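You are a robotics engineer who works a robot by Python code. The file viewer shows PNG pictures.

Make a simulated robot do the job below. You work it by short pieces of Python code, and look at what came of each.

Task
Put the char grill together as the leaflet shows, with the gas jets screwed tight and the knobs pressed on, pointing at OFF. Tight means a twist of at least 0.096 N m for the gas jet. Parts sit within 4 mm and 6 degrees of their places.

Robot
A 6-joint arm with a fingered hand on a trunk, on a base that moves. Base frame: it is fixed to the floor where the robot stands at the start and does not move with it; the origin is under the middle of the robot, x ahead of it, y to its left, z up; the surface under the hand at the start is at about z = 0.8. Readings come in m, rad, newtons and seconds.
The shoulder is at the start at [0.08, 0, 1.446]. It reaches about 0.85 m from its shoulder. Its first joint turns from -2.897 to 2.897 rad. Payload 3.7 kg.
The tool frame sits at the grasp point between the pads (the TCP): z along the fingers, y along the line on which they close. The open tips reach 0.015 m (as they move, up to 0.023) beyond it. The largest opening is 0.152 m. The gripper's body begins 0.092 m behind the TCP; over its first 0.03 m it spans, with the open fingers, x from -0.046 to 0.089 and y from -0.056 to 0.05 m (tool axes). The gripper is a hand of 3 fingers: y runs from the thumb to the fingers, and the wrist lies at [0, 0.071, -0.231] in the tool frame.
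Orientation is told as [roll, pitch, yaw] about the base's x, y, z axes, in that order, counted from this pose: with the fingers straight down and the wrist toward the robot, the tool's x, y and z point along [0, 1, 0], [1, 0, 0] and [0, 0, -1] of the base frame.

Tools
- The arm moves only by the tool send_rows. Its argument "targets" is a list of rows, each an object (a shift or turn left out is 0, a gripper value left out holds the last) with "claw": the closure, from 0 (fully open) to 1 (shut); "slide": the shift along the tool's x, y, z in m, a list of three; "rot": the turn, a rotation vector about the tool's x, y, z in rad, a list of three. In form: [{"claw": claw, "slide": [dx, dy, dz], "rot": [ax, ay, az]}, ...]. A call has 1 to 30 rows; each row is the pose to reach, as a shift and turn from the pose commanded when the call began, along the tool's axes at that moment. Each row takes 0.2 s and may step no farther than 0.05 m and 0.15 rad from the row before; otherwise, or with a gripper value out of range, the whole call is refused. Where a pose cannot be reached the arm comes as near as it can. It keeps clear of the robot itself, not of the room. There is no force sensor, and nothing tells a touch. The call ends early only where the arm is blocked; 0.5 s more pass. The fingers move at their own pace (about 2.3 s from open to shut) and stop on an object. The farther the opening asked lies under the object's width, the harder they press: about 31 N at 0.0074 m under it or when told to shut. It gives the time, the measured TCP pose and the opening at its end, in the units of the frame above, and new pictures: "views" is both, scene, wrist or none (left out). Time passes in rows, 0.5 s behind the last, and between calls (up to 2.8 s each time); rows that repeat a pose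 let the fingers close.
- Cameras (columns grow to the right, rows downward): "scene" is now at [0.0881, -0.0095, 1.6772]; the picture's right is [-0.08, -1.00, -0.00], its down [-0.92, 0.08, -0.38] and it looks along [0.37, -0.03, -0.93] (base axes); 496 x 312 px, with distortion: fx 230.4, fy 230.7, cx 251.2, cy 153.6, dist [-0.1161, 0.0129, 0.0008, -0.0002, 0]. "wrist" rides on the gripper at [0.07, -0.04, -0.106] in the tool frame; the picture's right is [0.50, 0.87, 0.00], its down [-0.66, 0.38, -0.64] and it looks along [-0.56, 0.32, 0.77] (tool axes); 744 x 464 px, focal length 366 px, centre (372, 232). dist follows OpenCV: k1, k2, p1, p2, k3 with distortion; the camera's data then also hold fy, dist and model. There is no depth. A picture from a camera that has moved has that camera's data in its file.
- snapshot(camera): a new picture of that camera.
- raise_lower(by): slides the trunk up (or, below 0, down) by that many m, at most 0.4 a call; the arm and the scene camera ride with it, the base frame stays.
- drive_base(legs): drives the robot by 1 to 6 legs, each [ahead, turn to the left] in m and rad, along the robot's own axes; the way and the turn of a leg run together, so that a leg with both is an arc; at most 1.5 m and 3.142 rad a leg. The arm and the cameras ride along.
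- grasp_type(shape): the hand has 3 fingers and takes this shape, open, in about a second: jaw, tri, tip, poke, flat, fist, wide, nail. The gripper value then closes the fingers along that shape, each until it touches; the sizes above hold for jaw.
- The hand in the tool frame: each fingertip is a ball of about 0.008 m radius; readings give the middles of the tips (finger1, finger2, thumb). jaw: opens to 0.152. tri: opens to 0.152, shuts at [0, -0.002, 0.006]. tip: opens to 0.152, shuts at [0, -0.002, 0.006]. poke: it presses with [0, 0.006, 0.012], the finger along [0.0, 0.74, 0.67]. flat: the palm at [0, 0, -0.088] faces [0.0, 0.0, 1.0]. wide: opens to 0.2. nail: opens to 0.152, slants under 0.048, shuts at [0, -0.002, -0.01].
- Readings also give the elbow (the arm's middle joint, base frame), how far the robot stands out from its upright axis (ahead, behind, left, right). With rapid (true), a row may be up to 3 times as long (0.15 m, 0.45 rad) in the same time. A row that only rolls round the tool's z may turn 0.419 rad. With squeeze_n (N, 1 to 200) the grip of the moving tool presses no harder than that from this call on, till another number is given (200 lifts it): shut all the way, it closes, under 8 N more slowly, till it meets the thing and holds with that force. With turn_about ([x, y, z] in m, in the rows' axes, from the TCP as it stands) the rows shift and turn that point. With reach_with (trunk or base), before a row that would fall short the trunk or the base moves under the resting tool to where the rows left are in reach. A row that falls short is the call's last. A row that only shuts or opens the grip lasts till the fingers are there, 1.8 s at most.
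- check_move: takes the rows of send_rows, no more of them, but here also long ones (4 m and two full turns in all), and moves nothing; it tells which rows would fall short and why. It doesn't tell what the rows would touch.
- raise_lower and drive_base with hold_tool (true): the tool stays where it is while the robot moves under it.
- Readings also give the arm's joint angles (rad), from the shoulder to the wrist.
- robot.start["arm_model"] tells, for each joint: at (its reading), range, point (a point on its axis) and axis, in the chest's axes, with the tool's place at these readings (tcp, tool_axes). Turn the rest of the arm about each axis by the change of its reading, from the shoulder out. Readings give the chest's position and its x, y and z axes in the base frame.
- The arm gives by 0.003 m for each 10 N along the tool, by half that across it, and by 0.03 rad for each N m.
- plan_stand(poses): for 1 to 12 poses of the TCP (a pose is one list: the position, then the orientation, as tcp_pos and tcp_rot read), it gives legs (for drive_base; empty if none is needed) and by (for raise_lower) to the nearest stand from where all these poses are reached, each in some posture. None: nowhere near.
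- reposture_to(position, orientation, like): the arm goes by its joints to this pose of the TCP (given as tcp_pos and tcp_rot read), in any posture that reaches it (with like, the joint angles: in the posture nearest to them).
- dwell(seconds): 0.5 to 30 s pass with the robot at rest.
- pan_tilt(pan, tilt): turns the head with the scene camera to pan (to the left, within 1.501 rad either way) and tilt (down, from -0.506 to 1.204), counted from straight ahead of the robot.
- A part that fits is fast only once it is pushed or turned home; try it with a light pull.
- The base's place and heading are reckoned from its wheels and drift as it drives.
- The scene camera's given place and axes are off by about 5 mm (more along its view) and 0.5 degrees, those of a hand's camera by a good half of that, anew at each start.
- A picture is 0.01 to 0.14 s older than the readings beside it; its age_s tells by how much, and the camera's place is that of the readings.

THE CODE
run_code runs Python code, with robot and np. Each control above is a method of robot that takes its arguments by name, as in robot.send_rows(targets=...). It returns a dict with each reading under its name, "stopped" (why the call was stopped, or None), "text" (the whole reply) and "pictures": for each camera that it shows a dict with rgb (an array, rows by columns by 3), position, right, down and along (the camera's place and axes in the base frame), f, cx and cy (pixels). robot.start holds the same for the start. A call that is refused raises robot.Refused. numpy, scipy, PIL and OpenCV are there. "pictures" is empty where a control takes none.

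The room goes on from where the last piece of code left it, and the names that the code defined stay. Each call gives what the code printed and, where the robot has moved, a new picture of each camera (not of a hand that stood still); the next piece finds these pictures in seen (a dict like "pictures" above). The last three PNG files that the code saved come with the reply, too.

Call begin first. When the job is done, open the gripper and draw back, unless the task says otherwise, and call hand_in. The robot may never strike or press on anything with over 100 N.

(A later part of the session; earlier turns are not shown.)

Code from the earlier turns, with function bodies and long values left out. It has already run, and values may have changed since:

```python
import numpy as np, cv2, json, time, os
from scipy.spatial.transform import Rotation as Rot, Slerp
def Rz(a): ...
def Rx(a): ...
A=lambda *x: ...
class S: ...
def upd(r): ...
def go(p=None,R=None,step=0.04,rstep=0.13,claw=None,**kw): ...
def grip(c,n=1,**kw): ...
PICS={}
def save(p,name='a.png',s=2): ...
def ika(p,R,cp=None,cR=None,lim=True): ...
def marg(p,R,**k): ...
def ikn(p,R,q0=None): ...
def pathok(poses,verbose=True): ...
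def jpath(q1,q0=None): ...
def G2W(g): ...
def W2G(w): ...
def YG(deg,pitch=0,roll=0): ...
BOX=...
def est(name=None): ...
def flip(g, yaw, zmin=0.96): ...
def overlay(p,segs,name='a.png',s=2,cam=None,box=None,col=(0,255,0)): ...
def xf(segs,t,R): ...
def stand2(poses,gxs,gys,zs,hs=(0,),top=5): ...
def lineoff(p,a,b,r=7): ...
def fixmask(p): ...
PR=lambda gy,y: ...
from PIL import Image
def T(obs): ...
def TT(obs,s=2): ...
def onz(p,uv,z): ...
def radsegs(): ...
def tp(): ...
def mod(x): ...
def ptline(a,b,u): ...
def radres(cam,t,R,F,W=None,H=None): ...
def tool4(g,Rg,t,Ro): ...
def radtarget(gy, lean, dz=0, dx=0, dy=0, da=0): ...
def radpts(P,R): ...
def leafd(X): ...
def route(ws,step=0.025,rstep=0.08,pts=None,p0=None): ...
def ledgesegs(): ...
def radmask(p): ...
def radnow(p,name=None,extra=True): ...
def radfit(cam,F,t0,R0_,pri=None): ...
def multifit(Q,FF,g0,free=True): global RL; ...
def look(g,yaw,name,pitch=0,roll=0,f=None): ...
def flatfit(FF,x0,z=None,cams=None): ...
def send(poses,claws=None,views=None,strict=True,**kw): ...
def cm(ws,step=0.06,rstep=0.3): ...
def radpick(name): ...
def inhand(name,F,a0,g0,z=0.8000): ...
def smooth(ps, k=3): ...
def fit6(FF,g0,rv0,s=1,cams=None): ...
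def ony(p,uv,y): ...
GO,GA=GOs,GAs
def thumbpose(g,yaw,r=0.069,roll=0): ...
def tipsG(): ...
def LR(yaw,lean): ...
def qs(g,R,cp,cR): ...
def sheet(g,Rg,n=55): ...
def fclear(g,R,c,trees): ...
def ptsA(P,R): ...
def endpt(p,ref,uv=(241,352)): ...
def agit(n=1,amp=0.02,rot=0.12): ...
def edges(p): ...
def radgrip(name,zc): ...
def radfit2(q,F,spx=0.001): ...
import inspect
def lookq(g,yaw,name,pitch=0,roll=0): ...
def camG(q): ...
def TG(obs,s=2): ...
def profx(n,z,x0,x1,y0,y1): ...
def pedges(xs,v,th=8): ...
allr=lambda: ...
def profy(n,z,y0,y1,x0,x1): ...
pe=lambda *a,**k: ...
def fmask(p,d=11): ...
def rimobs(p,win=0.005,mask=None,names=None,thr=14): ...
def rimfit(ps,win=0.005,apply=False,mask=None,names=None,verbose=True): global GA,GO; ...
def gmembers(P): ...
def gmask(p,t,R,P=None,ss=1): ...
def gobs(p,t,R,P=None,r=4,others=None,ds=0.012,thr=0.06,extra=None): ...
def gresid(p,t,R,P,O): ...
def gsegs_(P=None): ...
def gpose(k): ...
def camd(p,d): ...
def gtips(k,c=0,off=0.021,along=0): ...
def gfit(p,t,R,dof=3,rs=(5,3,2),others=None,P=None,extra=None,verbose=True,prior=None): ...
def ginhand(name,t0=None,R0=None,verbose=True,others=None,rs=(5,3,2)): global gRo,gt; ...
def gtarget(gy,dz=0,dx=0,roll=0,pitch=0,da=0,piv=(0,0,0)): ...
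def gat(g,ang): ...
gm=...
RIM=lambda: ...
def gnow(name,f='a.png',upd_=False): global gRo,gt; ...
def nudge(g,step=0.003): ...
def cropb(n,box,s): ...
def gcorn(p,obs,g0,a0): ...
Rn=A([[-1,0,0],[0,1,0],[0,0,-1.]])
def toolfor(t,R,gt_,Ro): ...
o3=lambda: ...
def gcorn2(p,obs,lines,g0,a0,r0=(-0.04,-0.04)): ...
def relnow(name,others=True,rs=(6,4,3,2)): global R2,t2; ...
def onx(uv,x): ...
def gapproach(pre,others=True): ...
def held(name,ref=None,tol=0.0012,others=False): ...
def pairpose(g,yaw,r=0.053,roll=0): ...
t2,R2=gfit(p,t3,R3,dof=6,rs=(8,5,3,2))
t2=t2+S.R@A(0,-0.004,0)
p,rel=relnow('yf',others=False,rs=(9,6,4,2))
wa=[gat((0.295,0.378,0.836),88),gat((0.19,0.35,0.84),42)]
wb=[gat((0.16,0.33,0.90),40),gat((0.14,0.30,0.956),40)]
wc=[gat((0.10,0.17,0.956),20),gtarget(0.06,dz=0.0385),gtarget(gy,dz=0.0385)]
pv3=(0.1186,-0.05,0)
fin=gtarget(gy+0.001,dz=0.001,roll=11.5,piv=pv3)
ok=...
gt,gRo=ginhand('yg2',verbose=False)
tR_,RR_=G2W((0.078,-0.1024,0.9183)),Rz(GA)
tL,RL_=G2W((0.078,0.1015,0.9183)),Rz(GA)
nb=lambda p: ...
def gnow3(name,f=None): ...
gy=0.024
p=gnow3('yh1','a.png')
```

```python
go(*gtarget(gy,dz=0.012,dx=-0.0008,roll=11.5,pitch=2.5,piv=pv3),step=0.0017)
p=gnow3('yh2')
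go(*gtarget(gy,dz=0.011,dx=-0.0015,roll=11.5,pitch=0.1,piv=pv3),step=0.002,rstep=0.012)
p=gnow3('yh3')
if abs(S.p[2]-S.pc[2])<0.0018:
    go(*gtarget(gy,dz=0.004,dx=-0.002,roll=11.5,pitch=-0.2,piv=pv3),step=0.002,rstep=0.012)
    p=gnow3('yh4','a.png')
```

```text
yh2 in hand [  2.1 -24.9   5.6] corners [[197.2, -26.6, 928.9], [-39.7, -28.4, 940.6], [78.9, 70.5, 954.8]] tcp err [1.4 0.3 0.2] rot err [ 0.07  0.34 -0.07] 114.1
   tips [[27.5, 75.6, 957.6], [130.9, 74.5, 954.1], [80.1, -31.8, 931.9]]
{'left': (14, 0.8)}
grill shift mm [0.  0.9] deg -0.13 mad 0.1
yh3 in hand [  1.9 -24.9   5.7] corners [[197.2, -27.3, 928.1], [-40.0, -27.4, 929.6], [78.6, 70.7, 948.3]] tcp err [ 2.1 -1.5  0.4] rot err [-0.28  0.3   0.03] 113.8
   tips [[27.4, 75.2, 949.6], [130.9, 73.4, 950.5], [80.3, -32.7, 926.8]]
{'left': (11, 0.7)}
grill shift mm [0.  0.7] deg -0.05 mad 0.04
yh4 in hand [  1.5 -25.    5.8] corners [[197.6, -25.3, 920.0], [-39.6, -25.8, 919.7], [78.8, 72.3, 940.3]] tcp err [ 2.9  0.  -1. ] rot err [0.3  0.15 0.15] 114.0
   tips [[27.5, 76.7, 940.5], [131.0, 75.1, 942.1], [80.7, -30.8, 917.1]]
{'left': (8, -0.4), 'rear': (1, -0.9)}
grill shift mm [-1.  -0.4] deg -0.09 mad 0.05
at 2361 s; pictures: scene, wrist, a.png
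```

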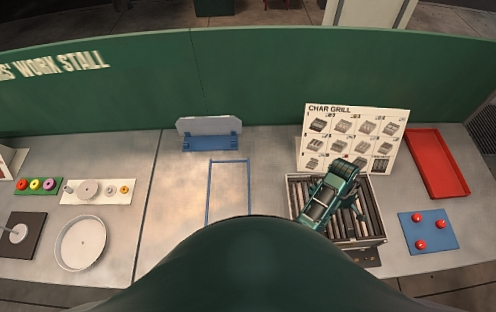

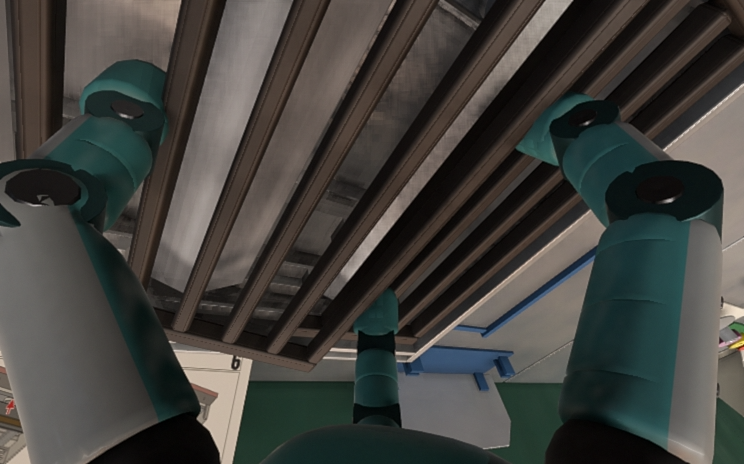

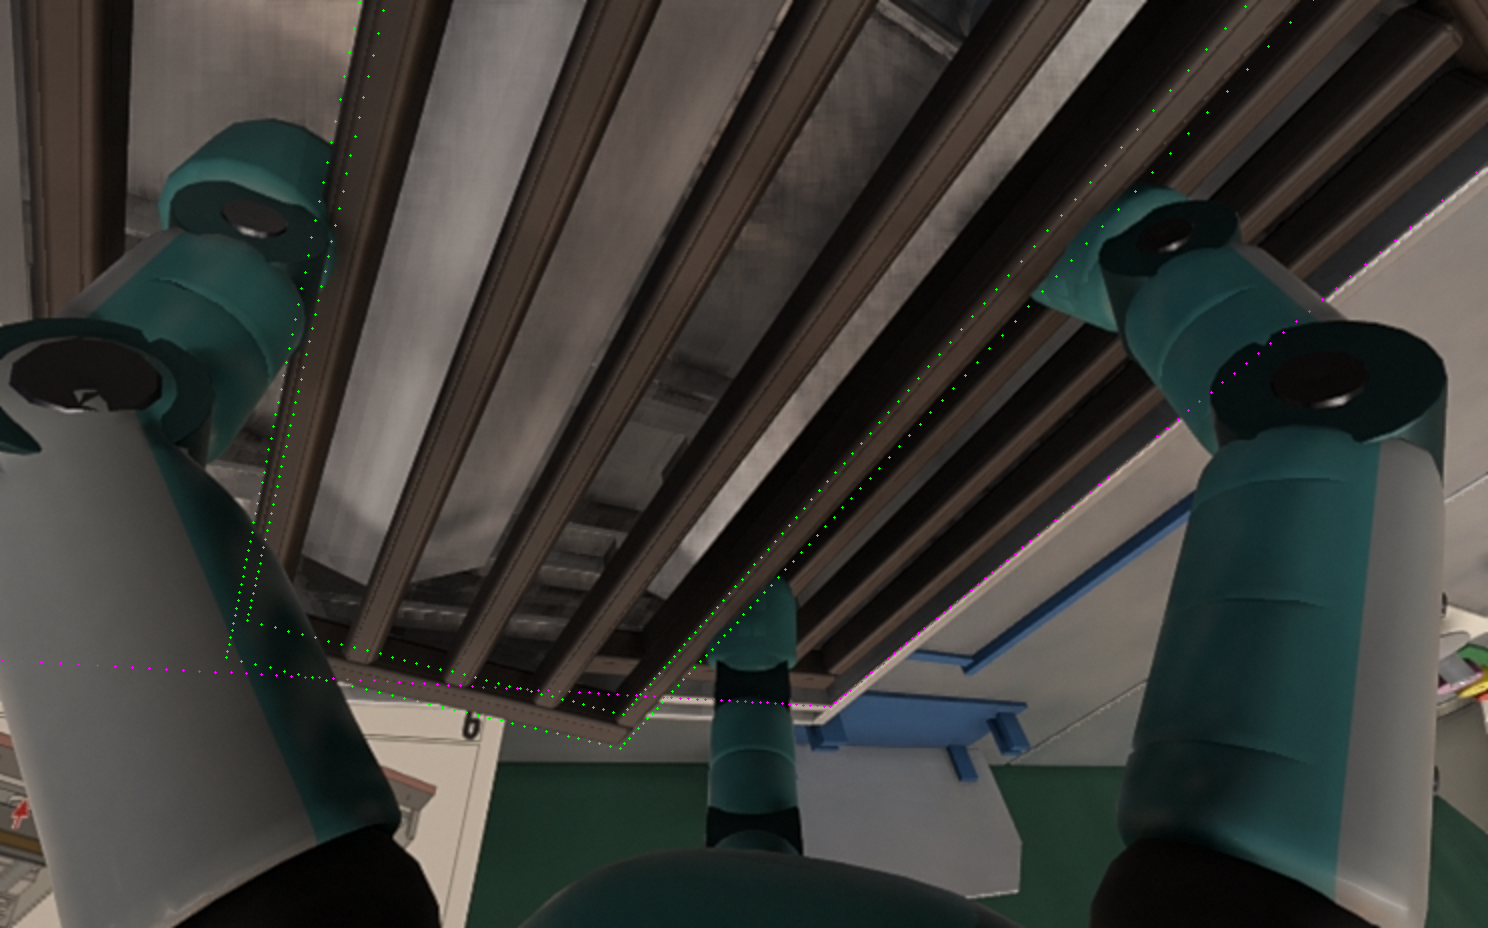

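```python
go(*gtarget(gy,dz=0.0025,dx=-0.0025,roll=10.7,pitch=-0.2,piv=pv3),step=0.002,rstep=0.01)
p=gnow3('yh5')
grip(0.03,n=3,squeeze_n=200);print(tp(),tipsG())
p=est('yh6')
go(S.pc-S.R[:,2]*0.012+A(0,0,0.012),step=0.005)
go(S.pc+A(0,0,0.025),step=0.015)
p=est('yh7')
Rg=Rx(np.radians(7.7));t2,R2=G2W(A(0.078,-0.026,0.9183)+Rg@A(0,0.05,0)),Rz(GA)@Rg
t2,R2=gfit(p,t2,R2,dof=6,others=nb(p),rs=(8,5,3,2));rimfit([p])
print([(W2G(t2+R2@A(sx*0.1186,sy*0.05,0))*1000).round(1).tolist() for sx in(1,-1) for sy in(-1,1)])
overlay(p,xf(gsegs_(),t2,R2)+RIM(),'a.png',2)
```

```text
yh5 in hand [  2.1 -25.    5.7] corners [[197.0, -27.8, 918.9], [-40.2, -27.8, 919.4], [78.4, 70.4, 938.0]] tcp err [ 3.4 -2.6 -0.3] rot err [0.18 0.32 0.02] 113.8
   tips [[27.6, 74.5, 938.3], [131.1, 72.6, 939.7], [80.5, -33.6, 916.5]]
{'left': (6, -1.6)}
grill shift mm [-0.  -1.5] deg -0.08 mad 0.04
([[70.9, 40.7, 6.9], [-70.5, 40.7, 6.4], [-0.3, -84.7, 5.4]], 149.1) [[6.1, 86.0, 941.6], [147.5, 85.6, 942.5], [77.2, -36.5, 914.5]]
grate [ 77.4  21.  925.3] rot [ 8.74 -0.02 -0.1 ] n 91 ends 10 mad 0.08
{'left': (16, -0.5), 'rear': (9, -0.3)}
grill shift mm [-0.3 -0.4] deg -0.01 mad 0.13
[[195.9, -28.6, 917.8], [196.1, 70.2, 933.0], [-41.3, -28.2, 917.7], [-41.1, 70.6, 932.9]]
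at 2367 s; pictures: scene, wrist, a.png
```

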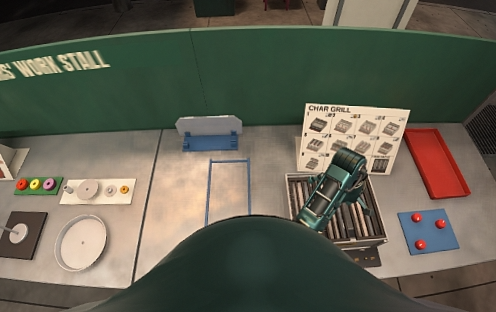

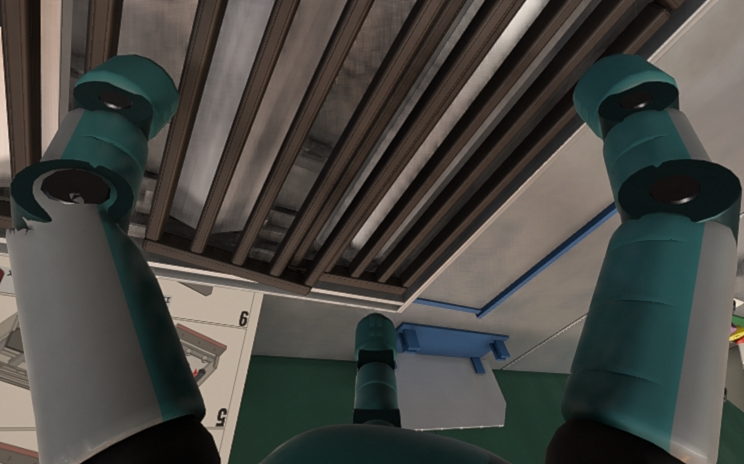

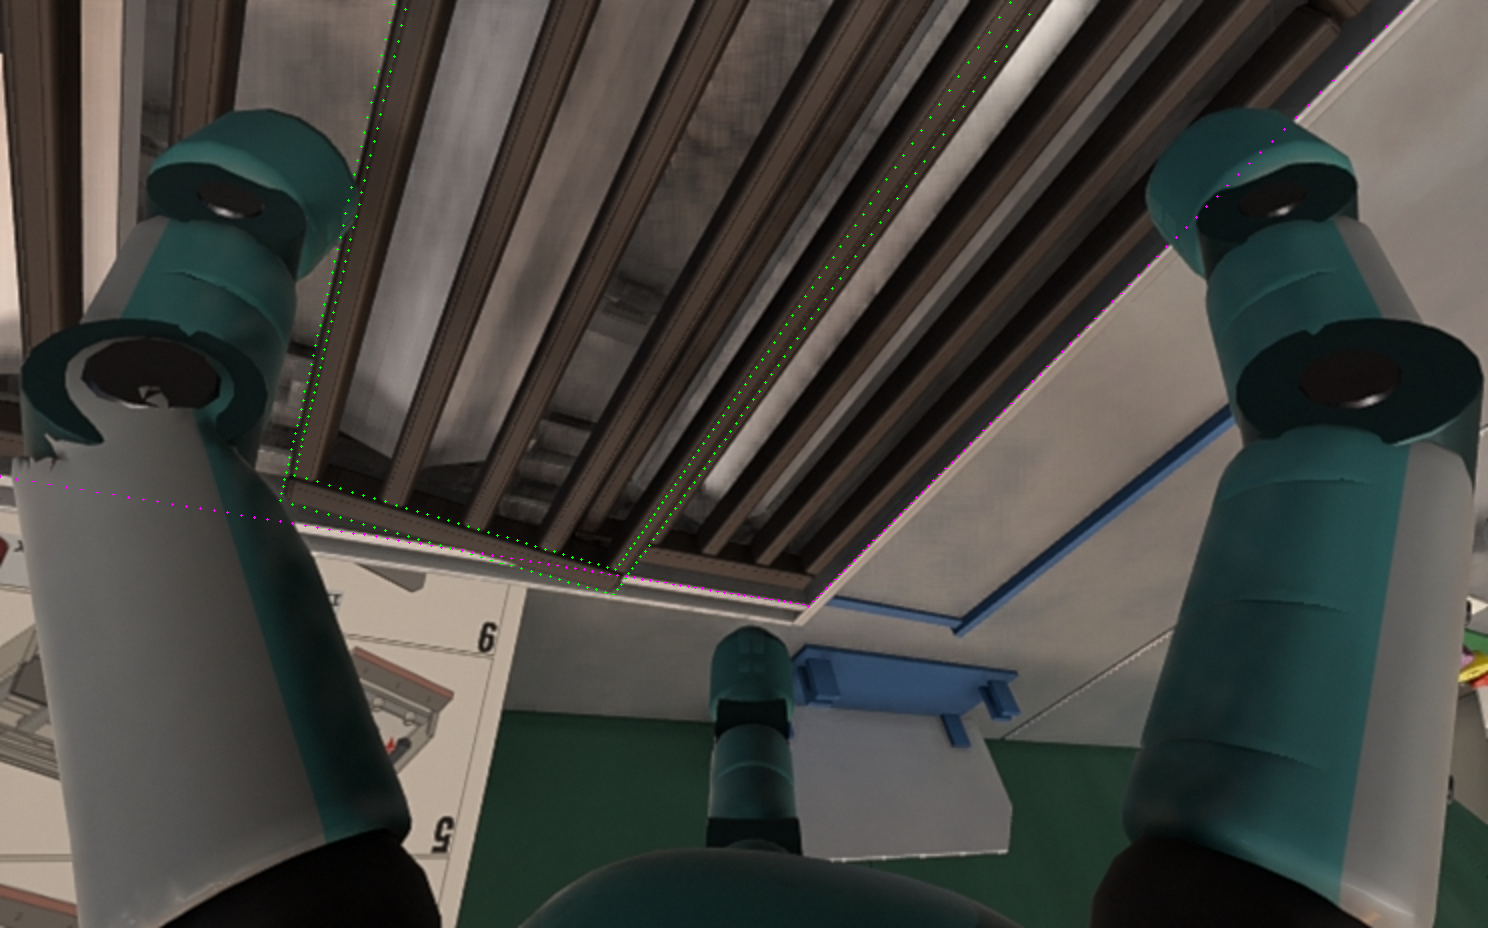

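```python
grip(0.4,n=3)
w=[pairpose((0.076,0.085,0.965),90,roll=-8),pairpose((0.076,0.085,0.942),90,roll=-8),pairpose((0.076,0.064,0.9415),90,roll=-8)]
print(cm(w))
send(route(w[:1],step=0.02,rstep=0.1));print(tipsG())
send(route(w[1:2],step=0.006));print(tipsG())
send(route(w[2:],step=0.003));print(tipsG())
p=est('yi1')
Rg=Rx(np.radians(7.5));t2,R2=G2W(A(0.078,-0.041,0.918)+Rg@A(0,0.05,0)),Rz(GA)@Rg
t2,R2=gfit(p,t2,R2,dof=6,others=nb(p),rs=(8,5,3,2));rimfit([p])
print([(W2G(t2+R2@A(sx*0.1186,sy*0.05,0))*1000).round(1).tolist() for sx in(1,-1) for sy in(-1,1)])
overlay(p,xf(gsegs_(),t2,R2)+RIM(),'a.png',2)
```

```text
every row is in reach
fingertips at the last pose, as now bent (base frame): [[0.366, -0.048, 0.941], [0.456, -0.025, 0.941], [0.431, -0.114, 0.952]]
ok True n 4 marg 0.32 env (0.02, 'grill') leaf None
[[30.7, 86.0, 964.4], [124.0, 85.4, 964.2], [77.5, 4.6, 975.6]]
ok True n 4 marg 0.48 env (-0.003, 'grill') leaf None
[[31.0, 86.1, 941.5], [124.3, 85.6, 941.2], [77.8, 4.7, 952.3]]
ok True n 8 marg 0.53 env (-0.003, 'grill') leaf None
[[31.4, 65.0, 940.7], [126.0, 65.5, 939.8], [78.2, -16.4, 951.5]]
grate [ 77.7   9.2 924.3] rot [ 7.54 -0.09  0.01] n 91 ends 12 mad 0.1
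{'left': (5, -0.0), 'rear': (4, -0.6)}
grill shift mm [-0.3 -0.4] deg 0.33 mad 0.24
[[196.3, -40.4, 917.9], [196.2, 58.8, 931.0], [-40.9, -40.4, 917.5], [-41.0, 58.7, 930.7]]
at 2373 s; pictures: scene, wrist, a.png
```

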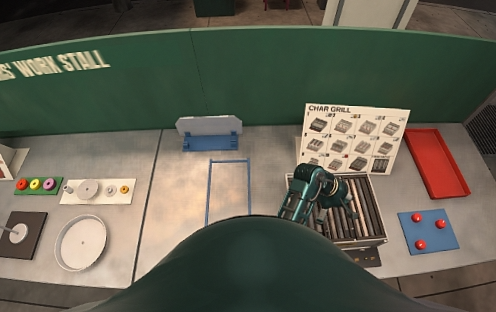

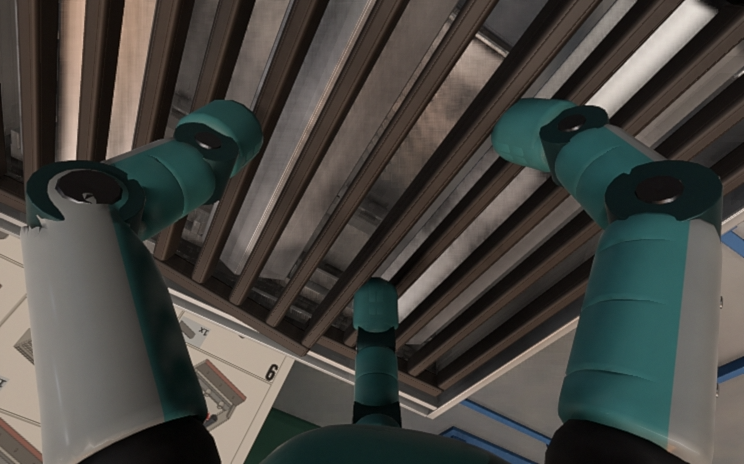

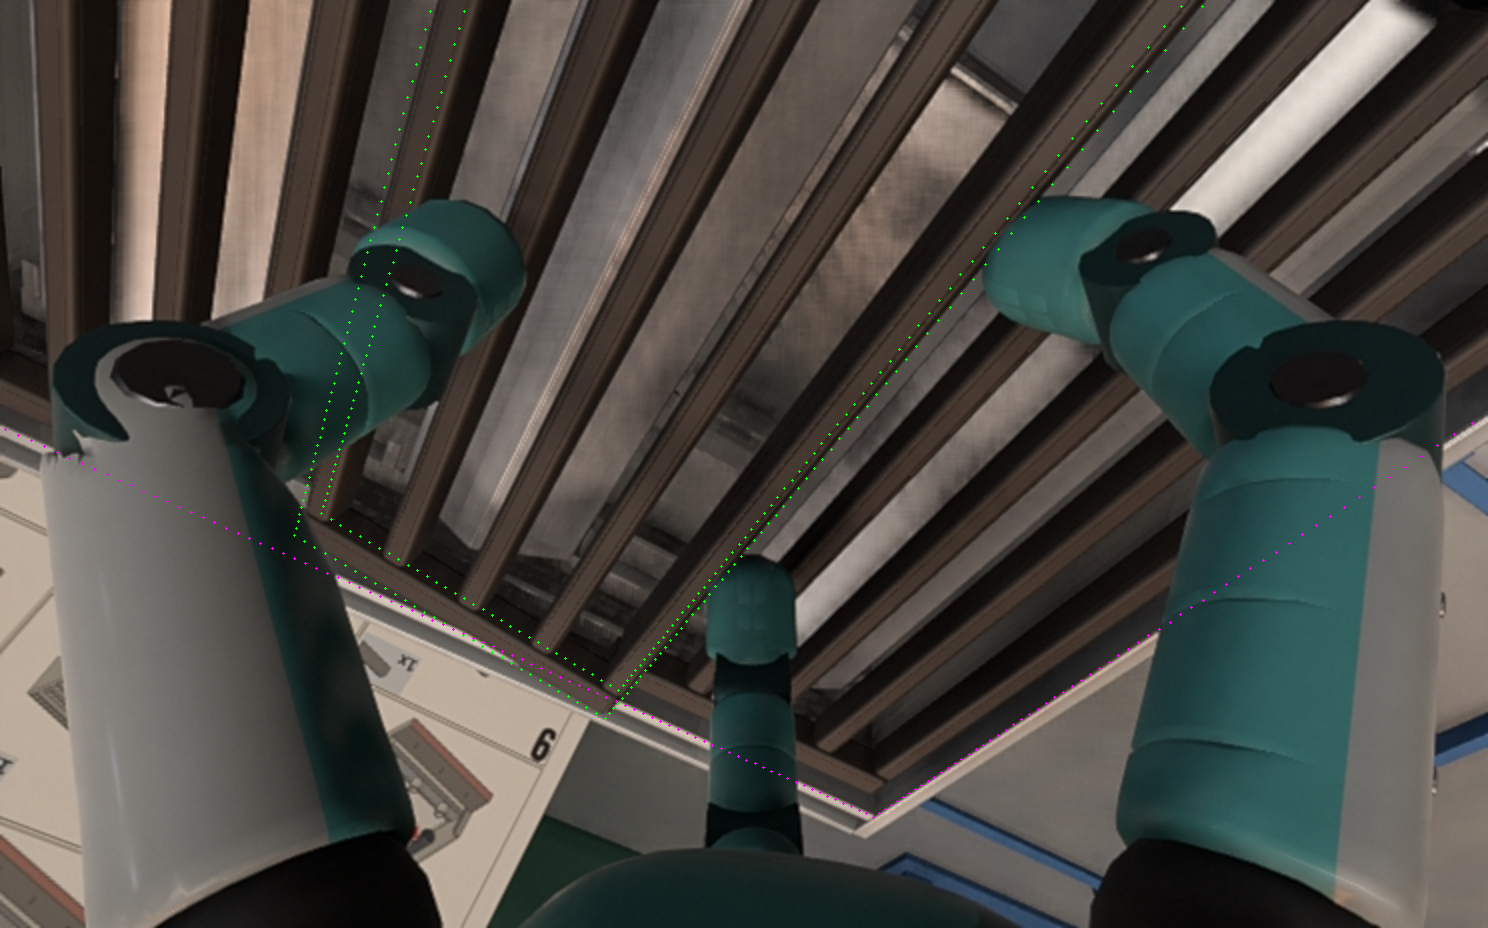

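```python
send(route([pairpose((0.076,0.0548,0.9412),90,roll=-8)],step=0.0012));print(tipsG())
p=est('yi2')
t2,R2=gfit(p,G2W((0.078,0.0,0.918)),Rz(GA),dof=6,others=nb(p),rs=(8,5,3,2));rimfit([p])
overlay(p,xf(gsegs_(),t2,R2)+RIM(),'a.png',2)
```

```text
ok True n 8 marg 0.57 env (-0.004, 'grill') leaf None
[[31.3, 56.2, 941.7], [125.9, 56.7, 940.9], [78.1, -25.2, 952.7]]
grate [ 77.4  -0.5 918.4] rot [ 0.01 -0.01  0.26] n 87 ends 6 mad 0.1
{'left': (4, 0.2), 'rear': (8, -0.0)}
grill shift mm [-0.   0.2] deg -0.04 mad 0.02
at 2376 s; pictures: scene, wrist, a.png
```

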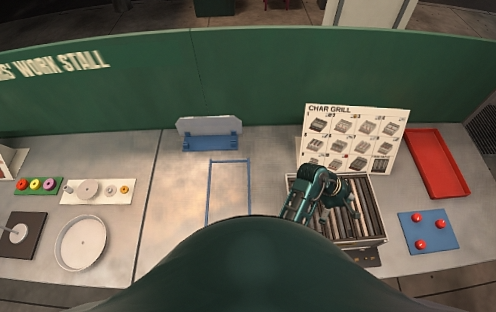

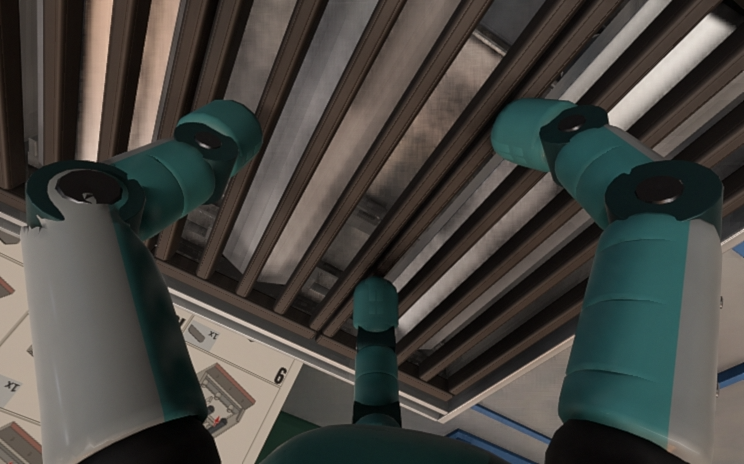

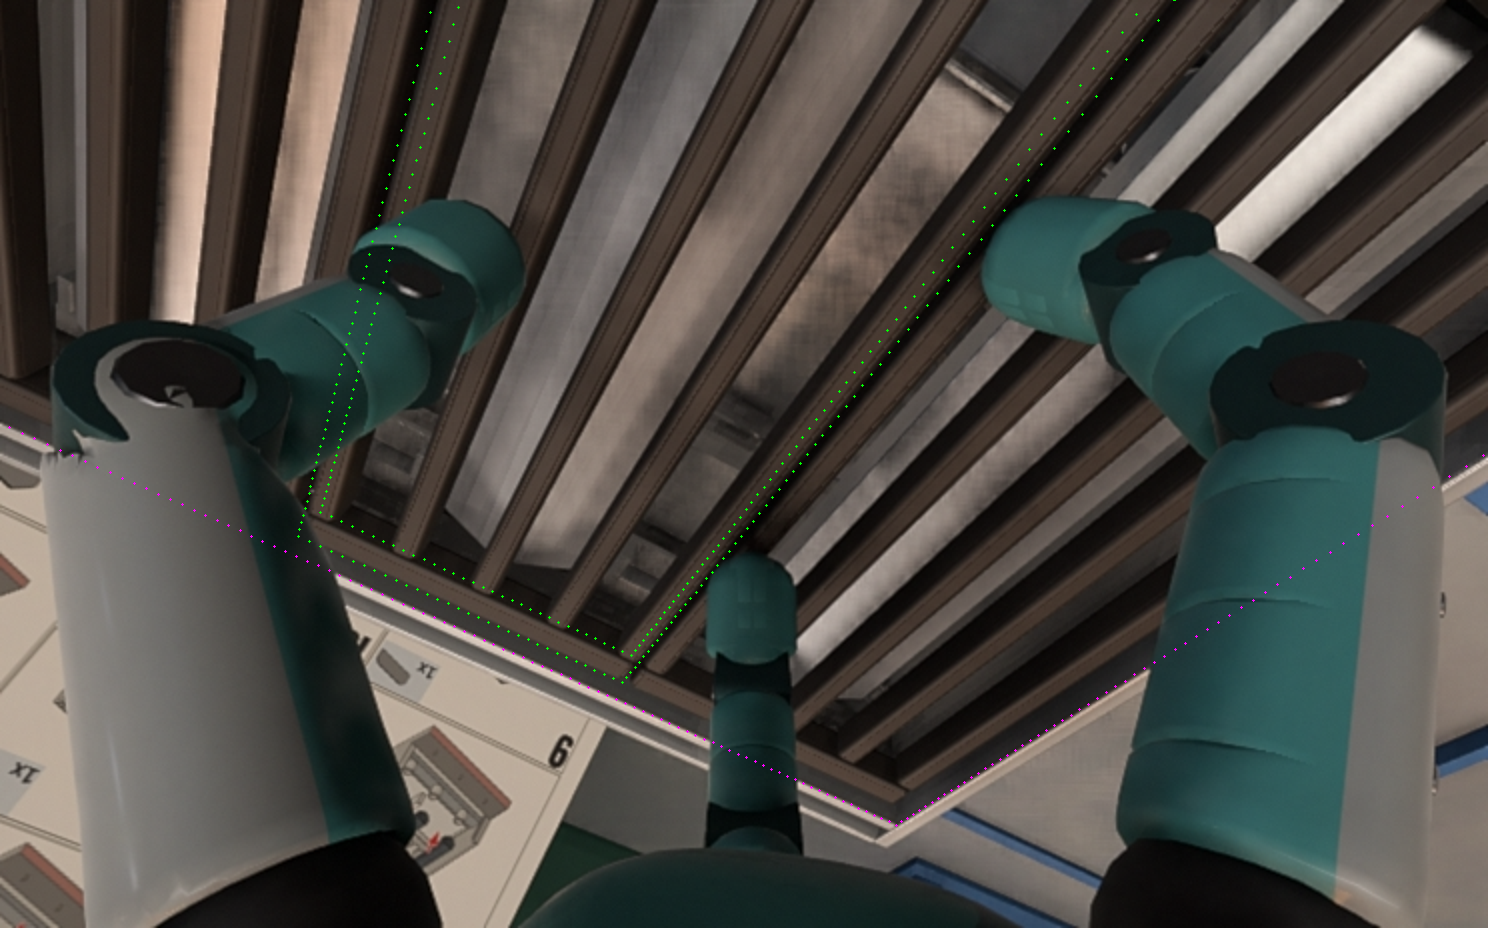

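```python
go(S.pc+A(0,0,0.03),step=0.015);grip(0.0,n=1)
GF={'L':(tL,RL_),'M':(t2,R2),'R':(tR_,RR_)}
def allgr(p,keys='LMR'):
    for k in keys:
        oth=np.any([gmask(p,*GF[j]) for j in GF if j!=k],0);print(k,end=' ');gfit(p,*GF[k],dof=6,others=oth,rs=(4,3,2))
    rimfit([p])
p=look((0.07,-0.06,1.02),112,'yj1');allgr(p);save(p,'a.png',2)
p=look((0.07,0.05,1.01),118,'yj2');allgr(p,'LM')
BOX['gL']=([-0.04,-0.152,0.9175],[0.196,0.152,0.931])
print([k for k in PICS if 'leaf' in k or k.startswith('L')][:20])
```

```text
ok True n 4 marg 0.13 env (0.035, 'grill') leaf None
L grate [ 74.7 103.1 916.5] rot [ 0.36 -0.65 -0.46] n 70 ends 1 mad 0.09
M grate [ 77.4   0.5 917.8] rot [ 0.11 -0.13  0.22] n 140 ends 11 mad 0.1
R grate [  79.4 -101.9  917.7] rot [ 0.17  0.02 -0.06] n 99 ends 6 mad 0.09
{'right': (1, 0.1), 'left': (13, -0.8), 'rear': (14, 0.1)}
grill shift mm [ 0.1 -0.8] deg 0.02 mad 0.04
ok True n 3 marg 0.14 env (0.059, 'grill') leaf None
L grate [ 77.3 101.6 917.2] rot [-0.26 -0.26  0.  ] n 130 ends 11 mad 0.13
M grate [ 77.7   0.1 917.3] rot [0.18 0.12 0.34] n 81 ends 2 mad 0.08
{'rear': (9, -0.0), 'front': (1, 0.2)}
grill shift mm [ 0. -0.] deg -0.0 mad 0.04
['leafa', 'leafb', 'leafc', 'leafd', 'leafe']
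at 2381 s; pictures: scene, wrist, a.png
```

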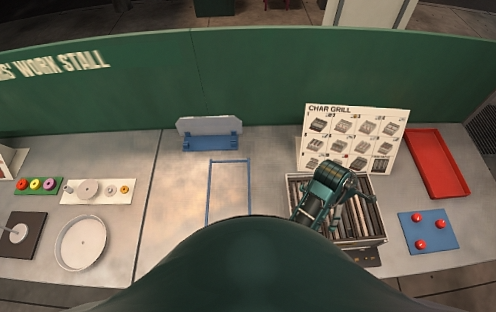

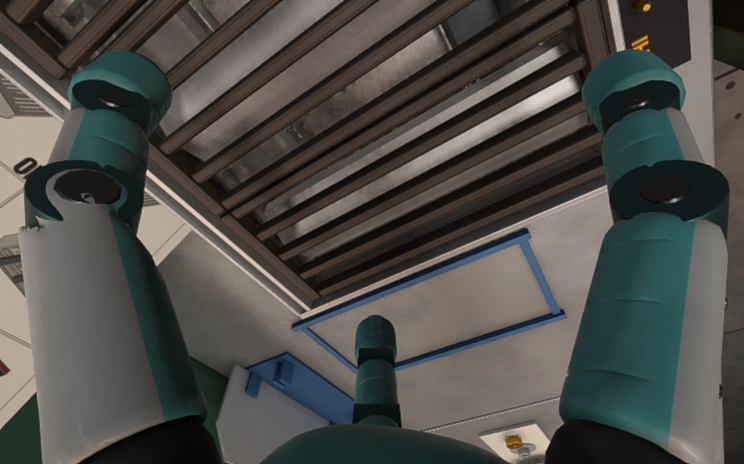

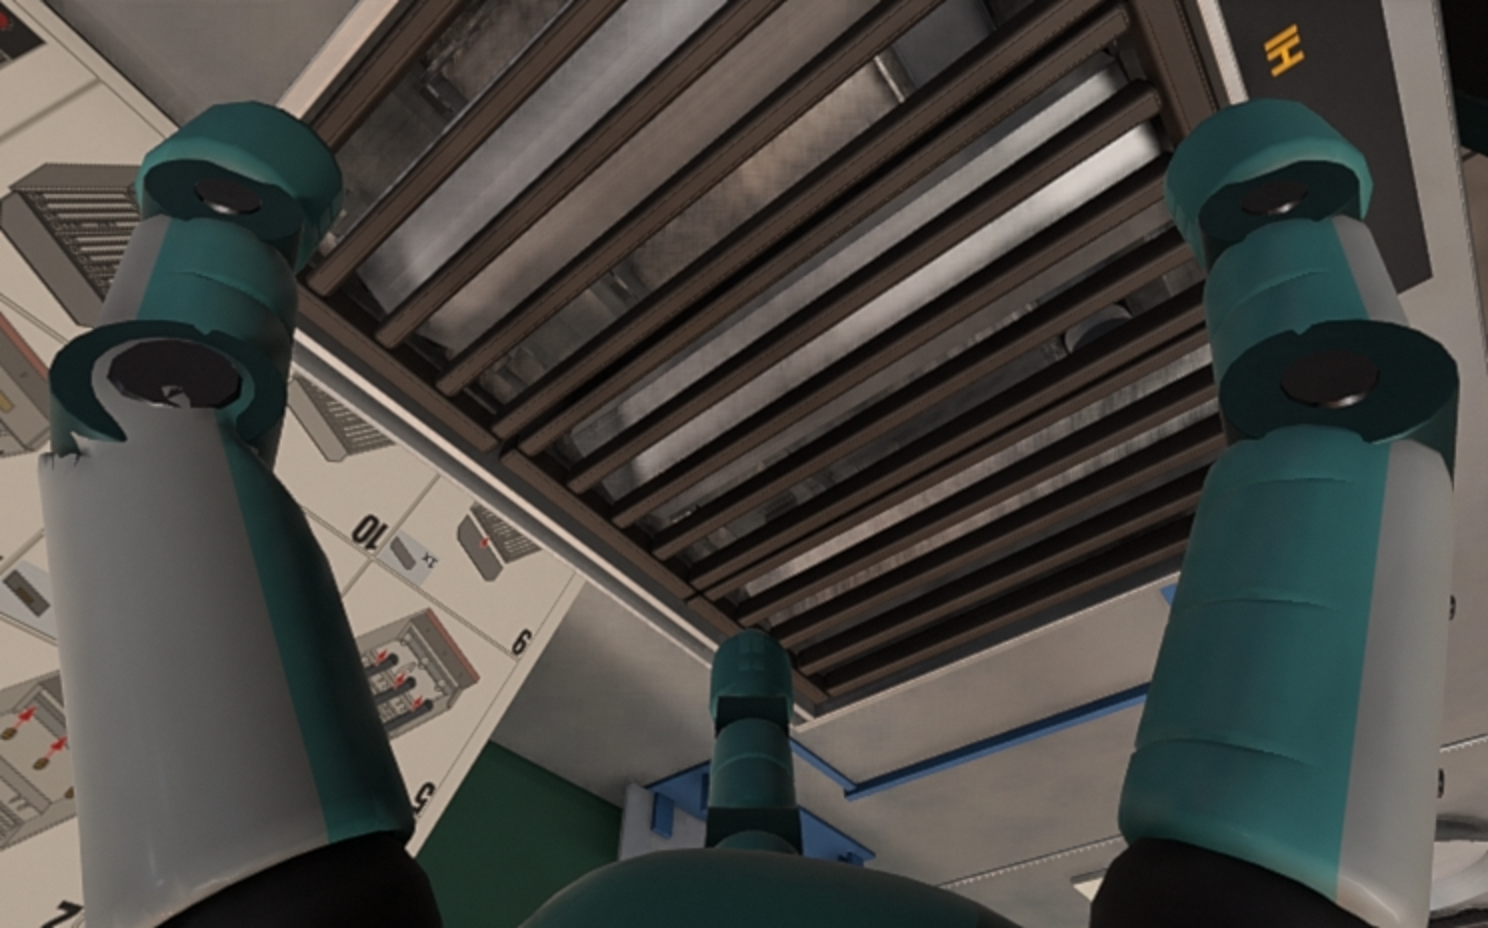

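```python
ims=[np.array(Image.fromarray(PICS[k]['rgb']).rotate(180)) for k in['leafa','leafb','leafc','leafd','leafe']]
ims.append(np.zeros_like(ims[0]))
Image.fromarray(np.vstack([np.hstack(ims[i:i+2]) for i in(0,2,4)])).save('a.png')
I=Image.fromarray(PICS['g2']['rgb']).crop((120,180,300,330)).rotate(200,Image.BICUBIC,expand=True);I.resize((I.width*5,I.height*5),Image.BICUBIC).save('b.png')
I=Image.fromarray(PICS['g3']['rgb']).crop((0,0,200,130)).rotate(250,Image.BICUBIC,expand=True);I.resize((I.width*5,I.height*5),Image.BICUBIC).save('c.png')
```

```text
at 2381 s; pictures: a.png, b.png, c.png
```

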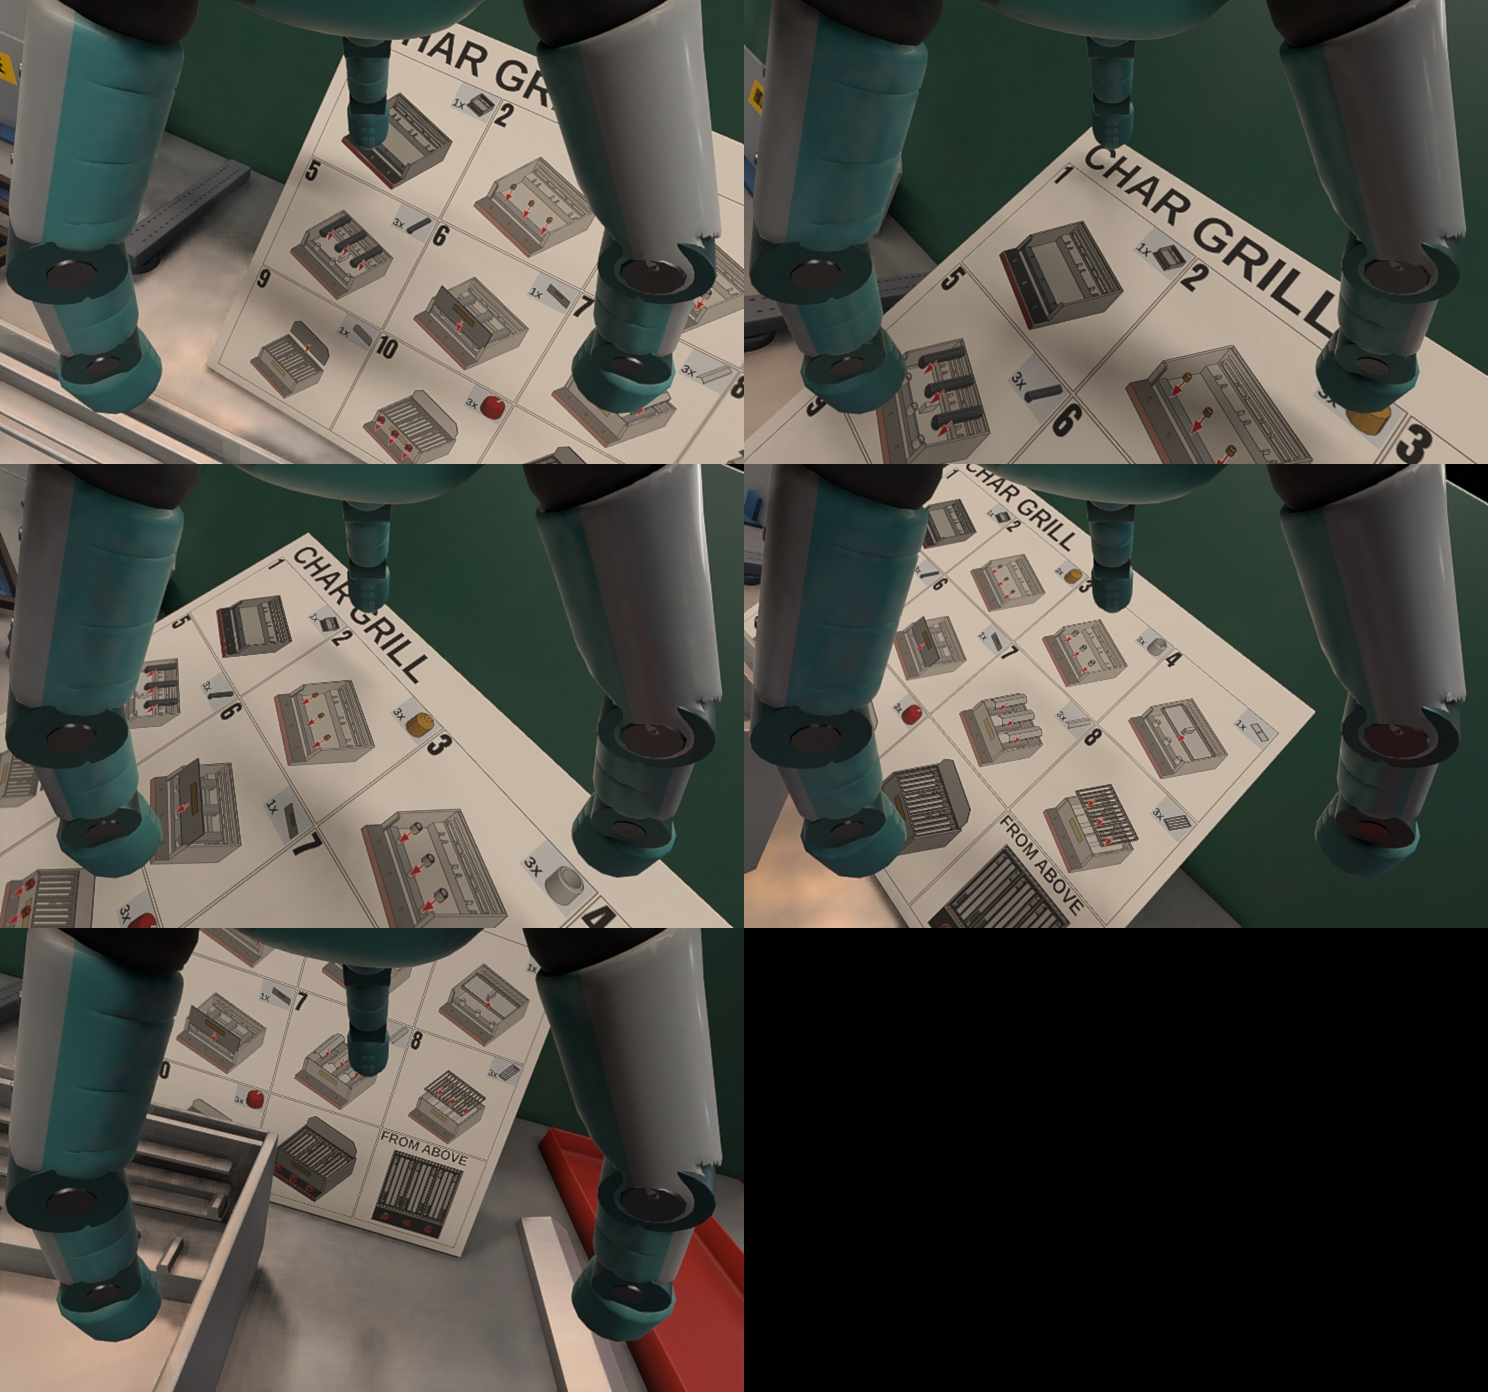

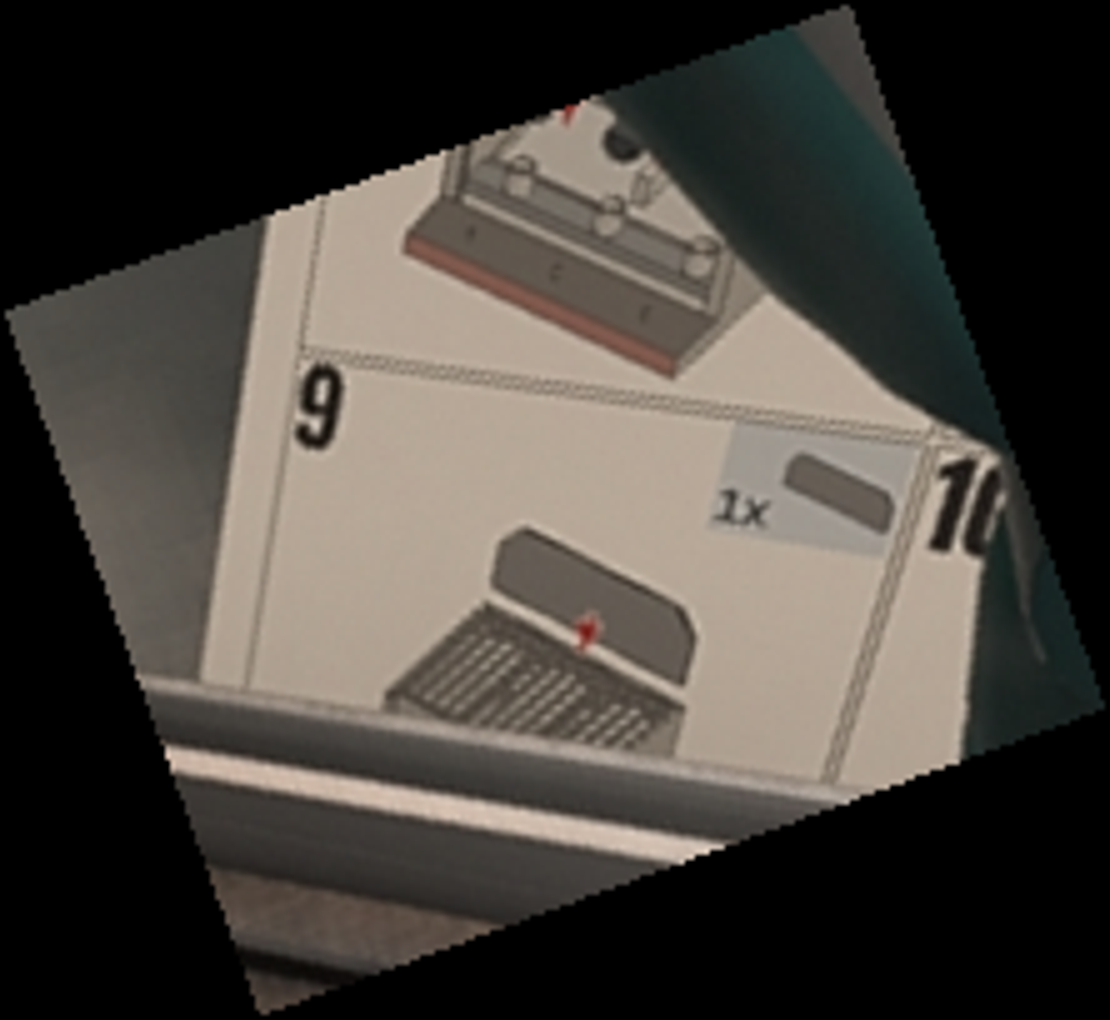

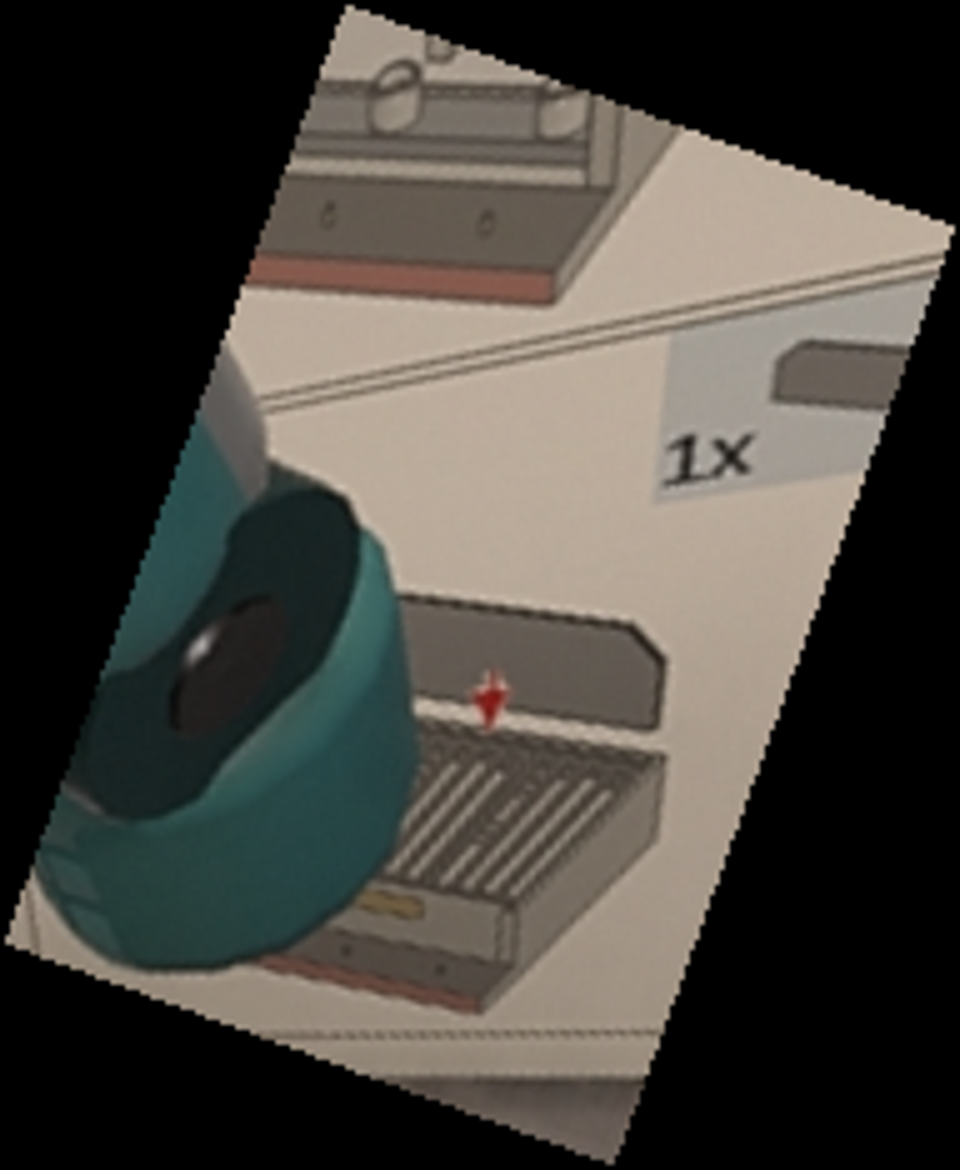

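```python
am=robot.start['arm_model'];print(am)
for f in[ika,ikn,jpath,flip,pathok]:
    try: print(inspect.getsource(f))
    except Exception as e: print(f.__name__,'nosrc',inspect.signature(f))
print(Rz(-GA)@YG(180,-10)[:,2])
```

```text
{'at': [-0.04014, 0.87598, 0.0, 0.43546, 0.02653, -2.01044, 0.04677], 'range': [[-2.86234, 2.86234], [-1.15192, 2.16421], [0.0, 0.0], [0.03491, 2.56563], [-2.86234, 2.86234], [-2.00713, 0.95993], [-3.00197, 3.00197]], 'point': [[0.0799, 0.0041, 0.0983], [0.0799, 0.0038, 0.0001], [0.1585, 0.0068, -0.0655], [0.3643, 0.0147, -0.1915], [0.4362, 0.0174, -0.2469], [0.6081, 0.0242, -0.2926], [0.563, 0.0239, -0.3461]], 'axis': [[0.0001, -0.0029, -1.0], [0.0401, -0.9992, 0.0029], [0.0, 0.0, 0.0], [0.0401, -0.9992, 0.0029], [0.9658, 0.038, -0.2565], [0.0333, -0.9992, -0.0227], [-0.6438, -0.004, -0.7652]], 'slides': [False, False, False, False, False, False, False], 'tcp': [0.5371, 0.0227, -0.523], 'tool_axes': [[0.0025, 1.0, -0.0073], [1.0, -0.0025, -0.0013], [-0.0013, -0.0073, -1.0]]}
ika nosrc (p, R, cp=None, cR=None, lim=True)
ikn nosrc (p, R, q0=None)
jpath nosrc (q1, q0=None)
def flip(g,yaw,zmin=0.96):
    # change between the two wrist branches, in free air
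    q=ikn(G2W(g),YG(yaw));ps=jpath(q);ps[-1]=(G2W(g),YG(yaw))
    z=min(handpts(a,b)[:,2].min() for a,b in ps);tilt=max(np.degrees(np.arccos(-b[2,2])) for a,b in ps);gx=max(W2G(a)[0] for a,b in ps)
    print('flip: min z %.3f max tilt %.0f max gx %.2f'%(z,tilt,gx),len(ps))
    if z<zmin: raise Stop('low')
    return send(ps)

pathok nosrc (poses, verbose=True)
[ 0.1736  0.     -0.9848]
at 2381 s; pictures: none, as the robot has not moved
```

```python
for pt in(-6,-10,-14,-18):
    poses=[((0.506,0.473,0.915),180,pt),((0.506,0.473,0.98),180,pt)]
    print(pt,stand2(poses,[-0.242],[0.12,0.16,0.2,0.25,0.30],[1.1,1.16,1.22,1.28],hs=(0,0.25),top=4))
for pt in(-10,-14):
    poses=[((0.204,0.0,1.06),180,pt),((0.204,0.0,1.0),180,pt),((0.12,0.03,1.07),180,pt)]
    print(pt,stand2(poses,[-0.42,-0.38,-0.34],[0.0,-0.05,-0.1,-0.15,-0.2,-0.3],[1.3,1.38,1.47],hs=(0,-0.8,-1.2),top=10))
```

```text
-6 [(0.17, -0.242, 0.3, 1.22, 0), (0.15, -0.242, 0.3, 1.16, 0), (0.15, -0.242, 0.3, 1.1, 0), (0.13, -0.242, 0.3, 1.22, 0.25)]
-10 [(0.28, -0.242, 0.25, 1.22, 0), (0.25, -0.242, 0.25, 1.16, 0), (0.24, -0.242, 0.25, 1.22, 0.25), (0.21, -0.242, 0.25, 1.16, 0.25)]
-14 [(0.34, -0.242, 0.2, 1.16, 0.25), (0.29, -0.242, 0.25, 1.28, 0.25), (0.27, -0.242, 0.25, 1.22, 0), (0.23, -0.242, 0.25, 1.22, 0.25)]
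-18 [(0.41, -0.242, 0.2, 1.22, 0), (0.36, -0.242, 0.2, 1.22, 0.25), (0.36, -0.242, 0.2, 1.16, 0), (0.34, -0.242, 0.25, 1.28, 0)]
-10 [(0.61, -0.34, -0.3, 1.47, -0.8), (0.53, -0.42, -0.3, 1.47, 0), (0.51, -0.34, -0.3, 1.47, 0), (0.51, -0.38, -0.3, 1.47, 0), (0.5, -0.38, -0.3, 1.38, -0.8), (0.49, -0.34, -0.3, 1.38, -1.2), (0.49, -0.42, -0.3, 1.38, -0.8), (0.48, -0.38, -0.3, 1.38, -1.2), (0.47, -0.38, -0.2, 1.47, -1.2), (0.46, -0.34, -0.2, 1.47, -1.2)]
-14 [(0.64, -0.34, -0.3, 1.47, -0.8), (0.61, -0.38, -0.3, 1.38, -1.2), (0.57, -0.38, -0.3, 1.47, -0.8), (0.57, -0.42, -0.3, 1.38, -0.8), (0.56, -0.42, -0.3, 1.47, 0), (0.54, -0.34, -0.3, 1.47, 0), (0.54, -0.34, -0.3, 1.47, -1.2), (0.54, -0.38, -0.3, 1.47, 0), (0.53, -0.38, -0.3, 1.38, -0.8), (0.52, -0.34, -0.3, 1.38, -1.2)]
at 2381 s; pictures: none, as the robot has not moved
```

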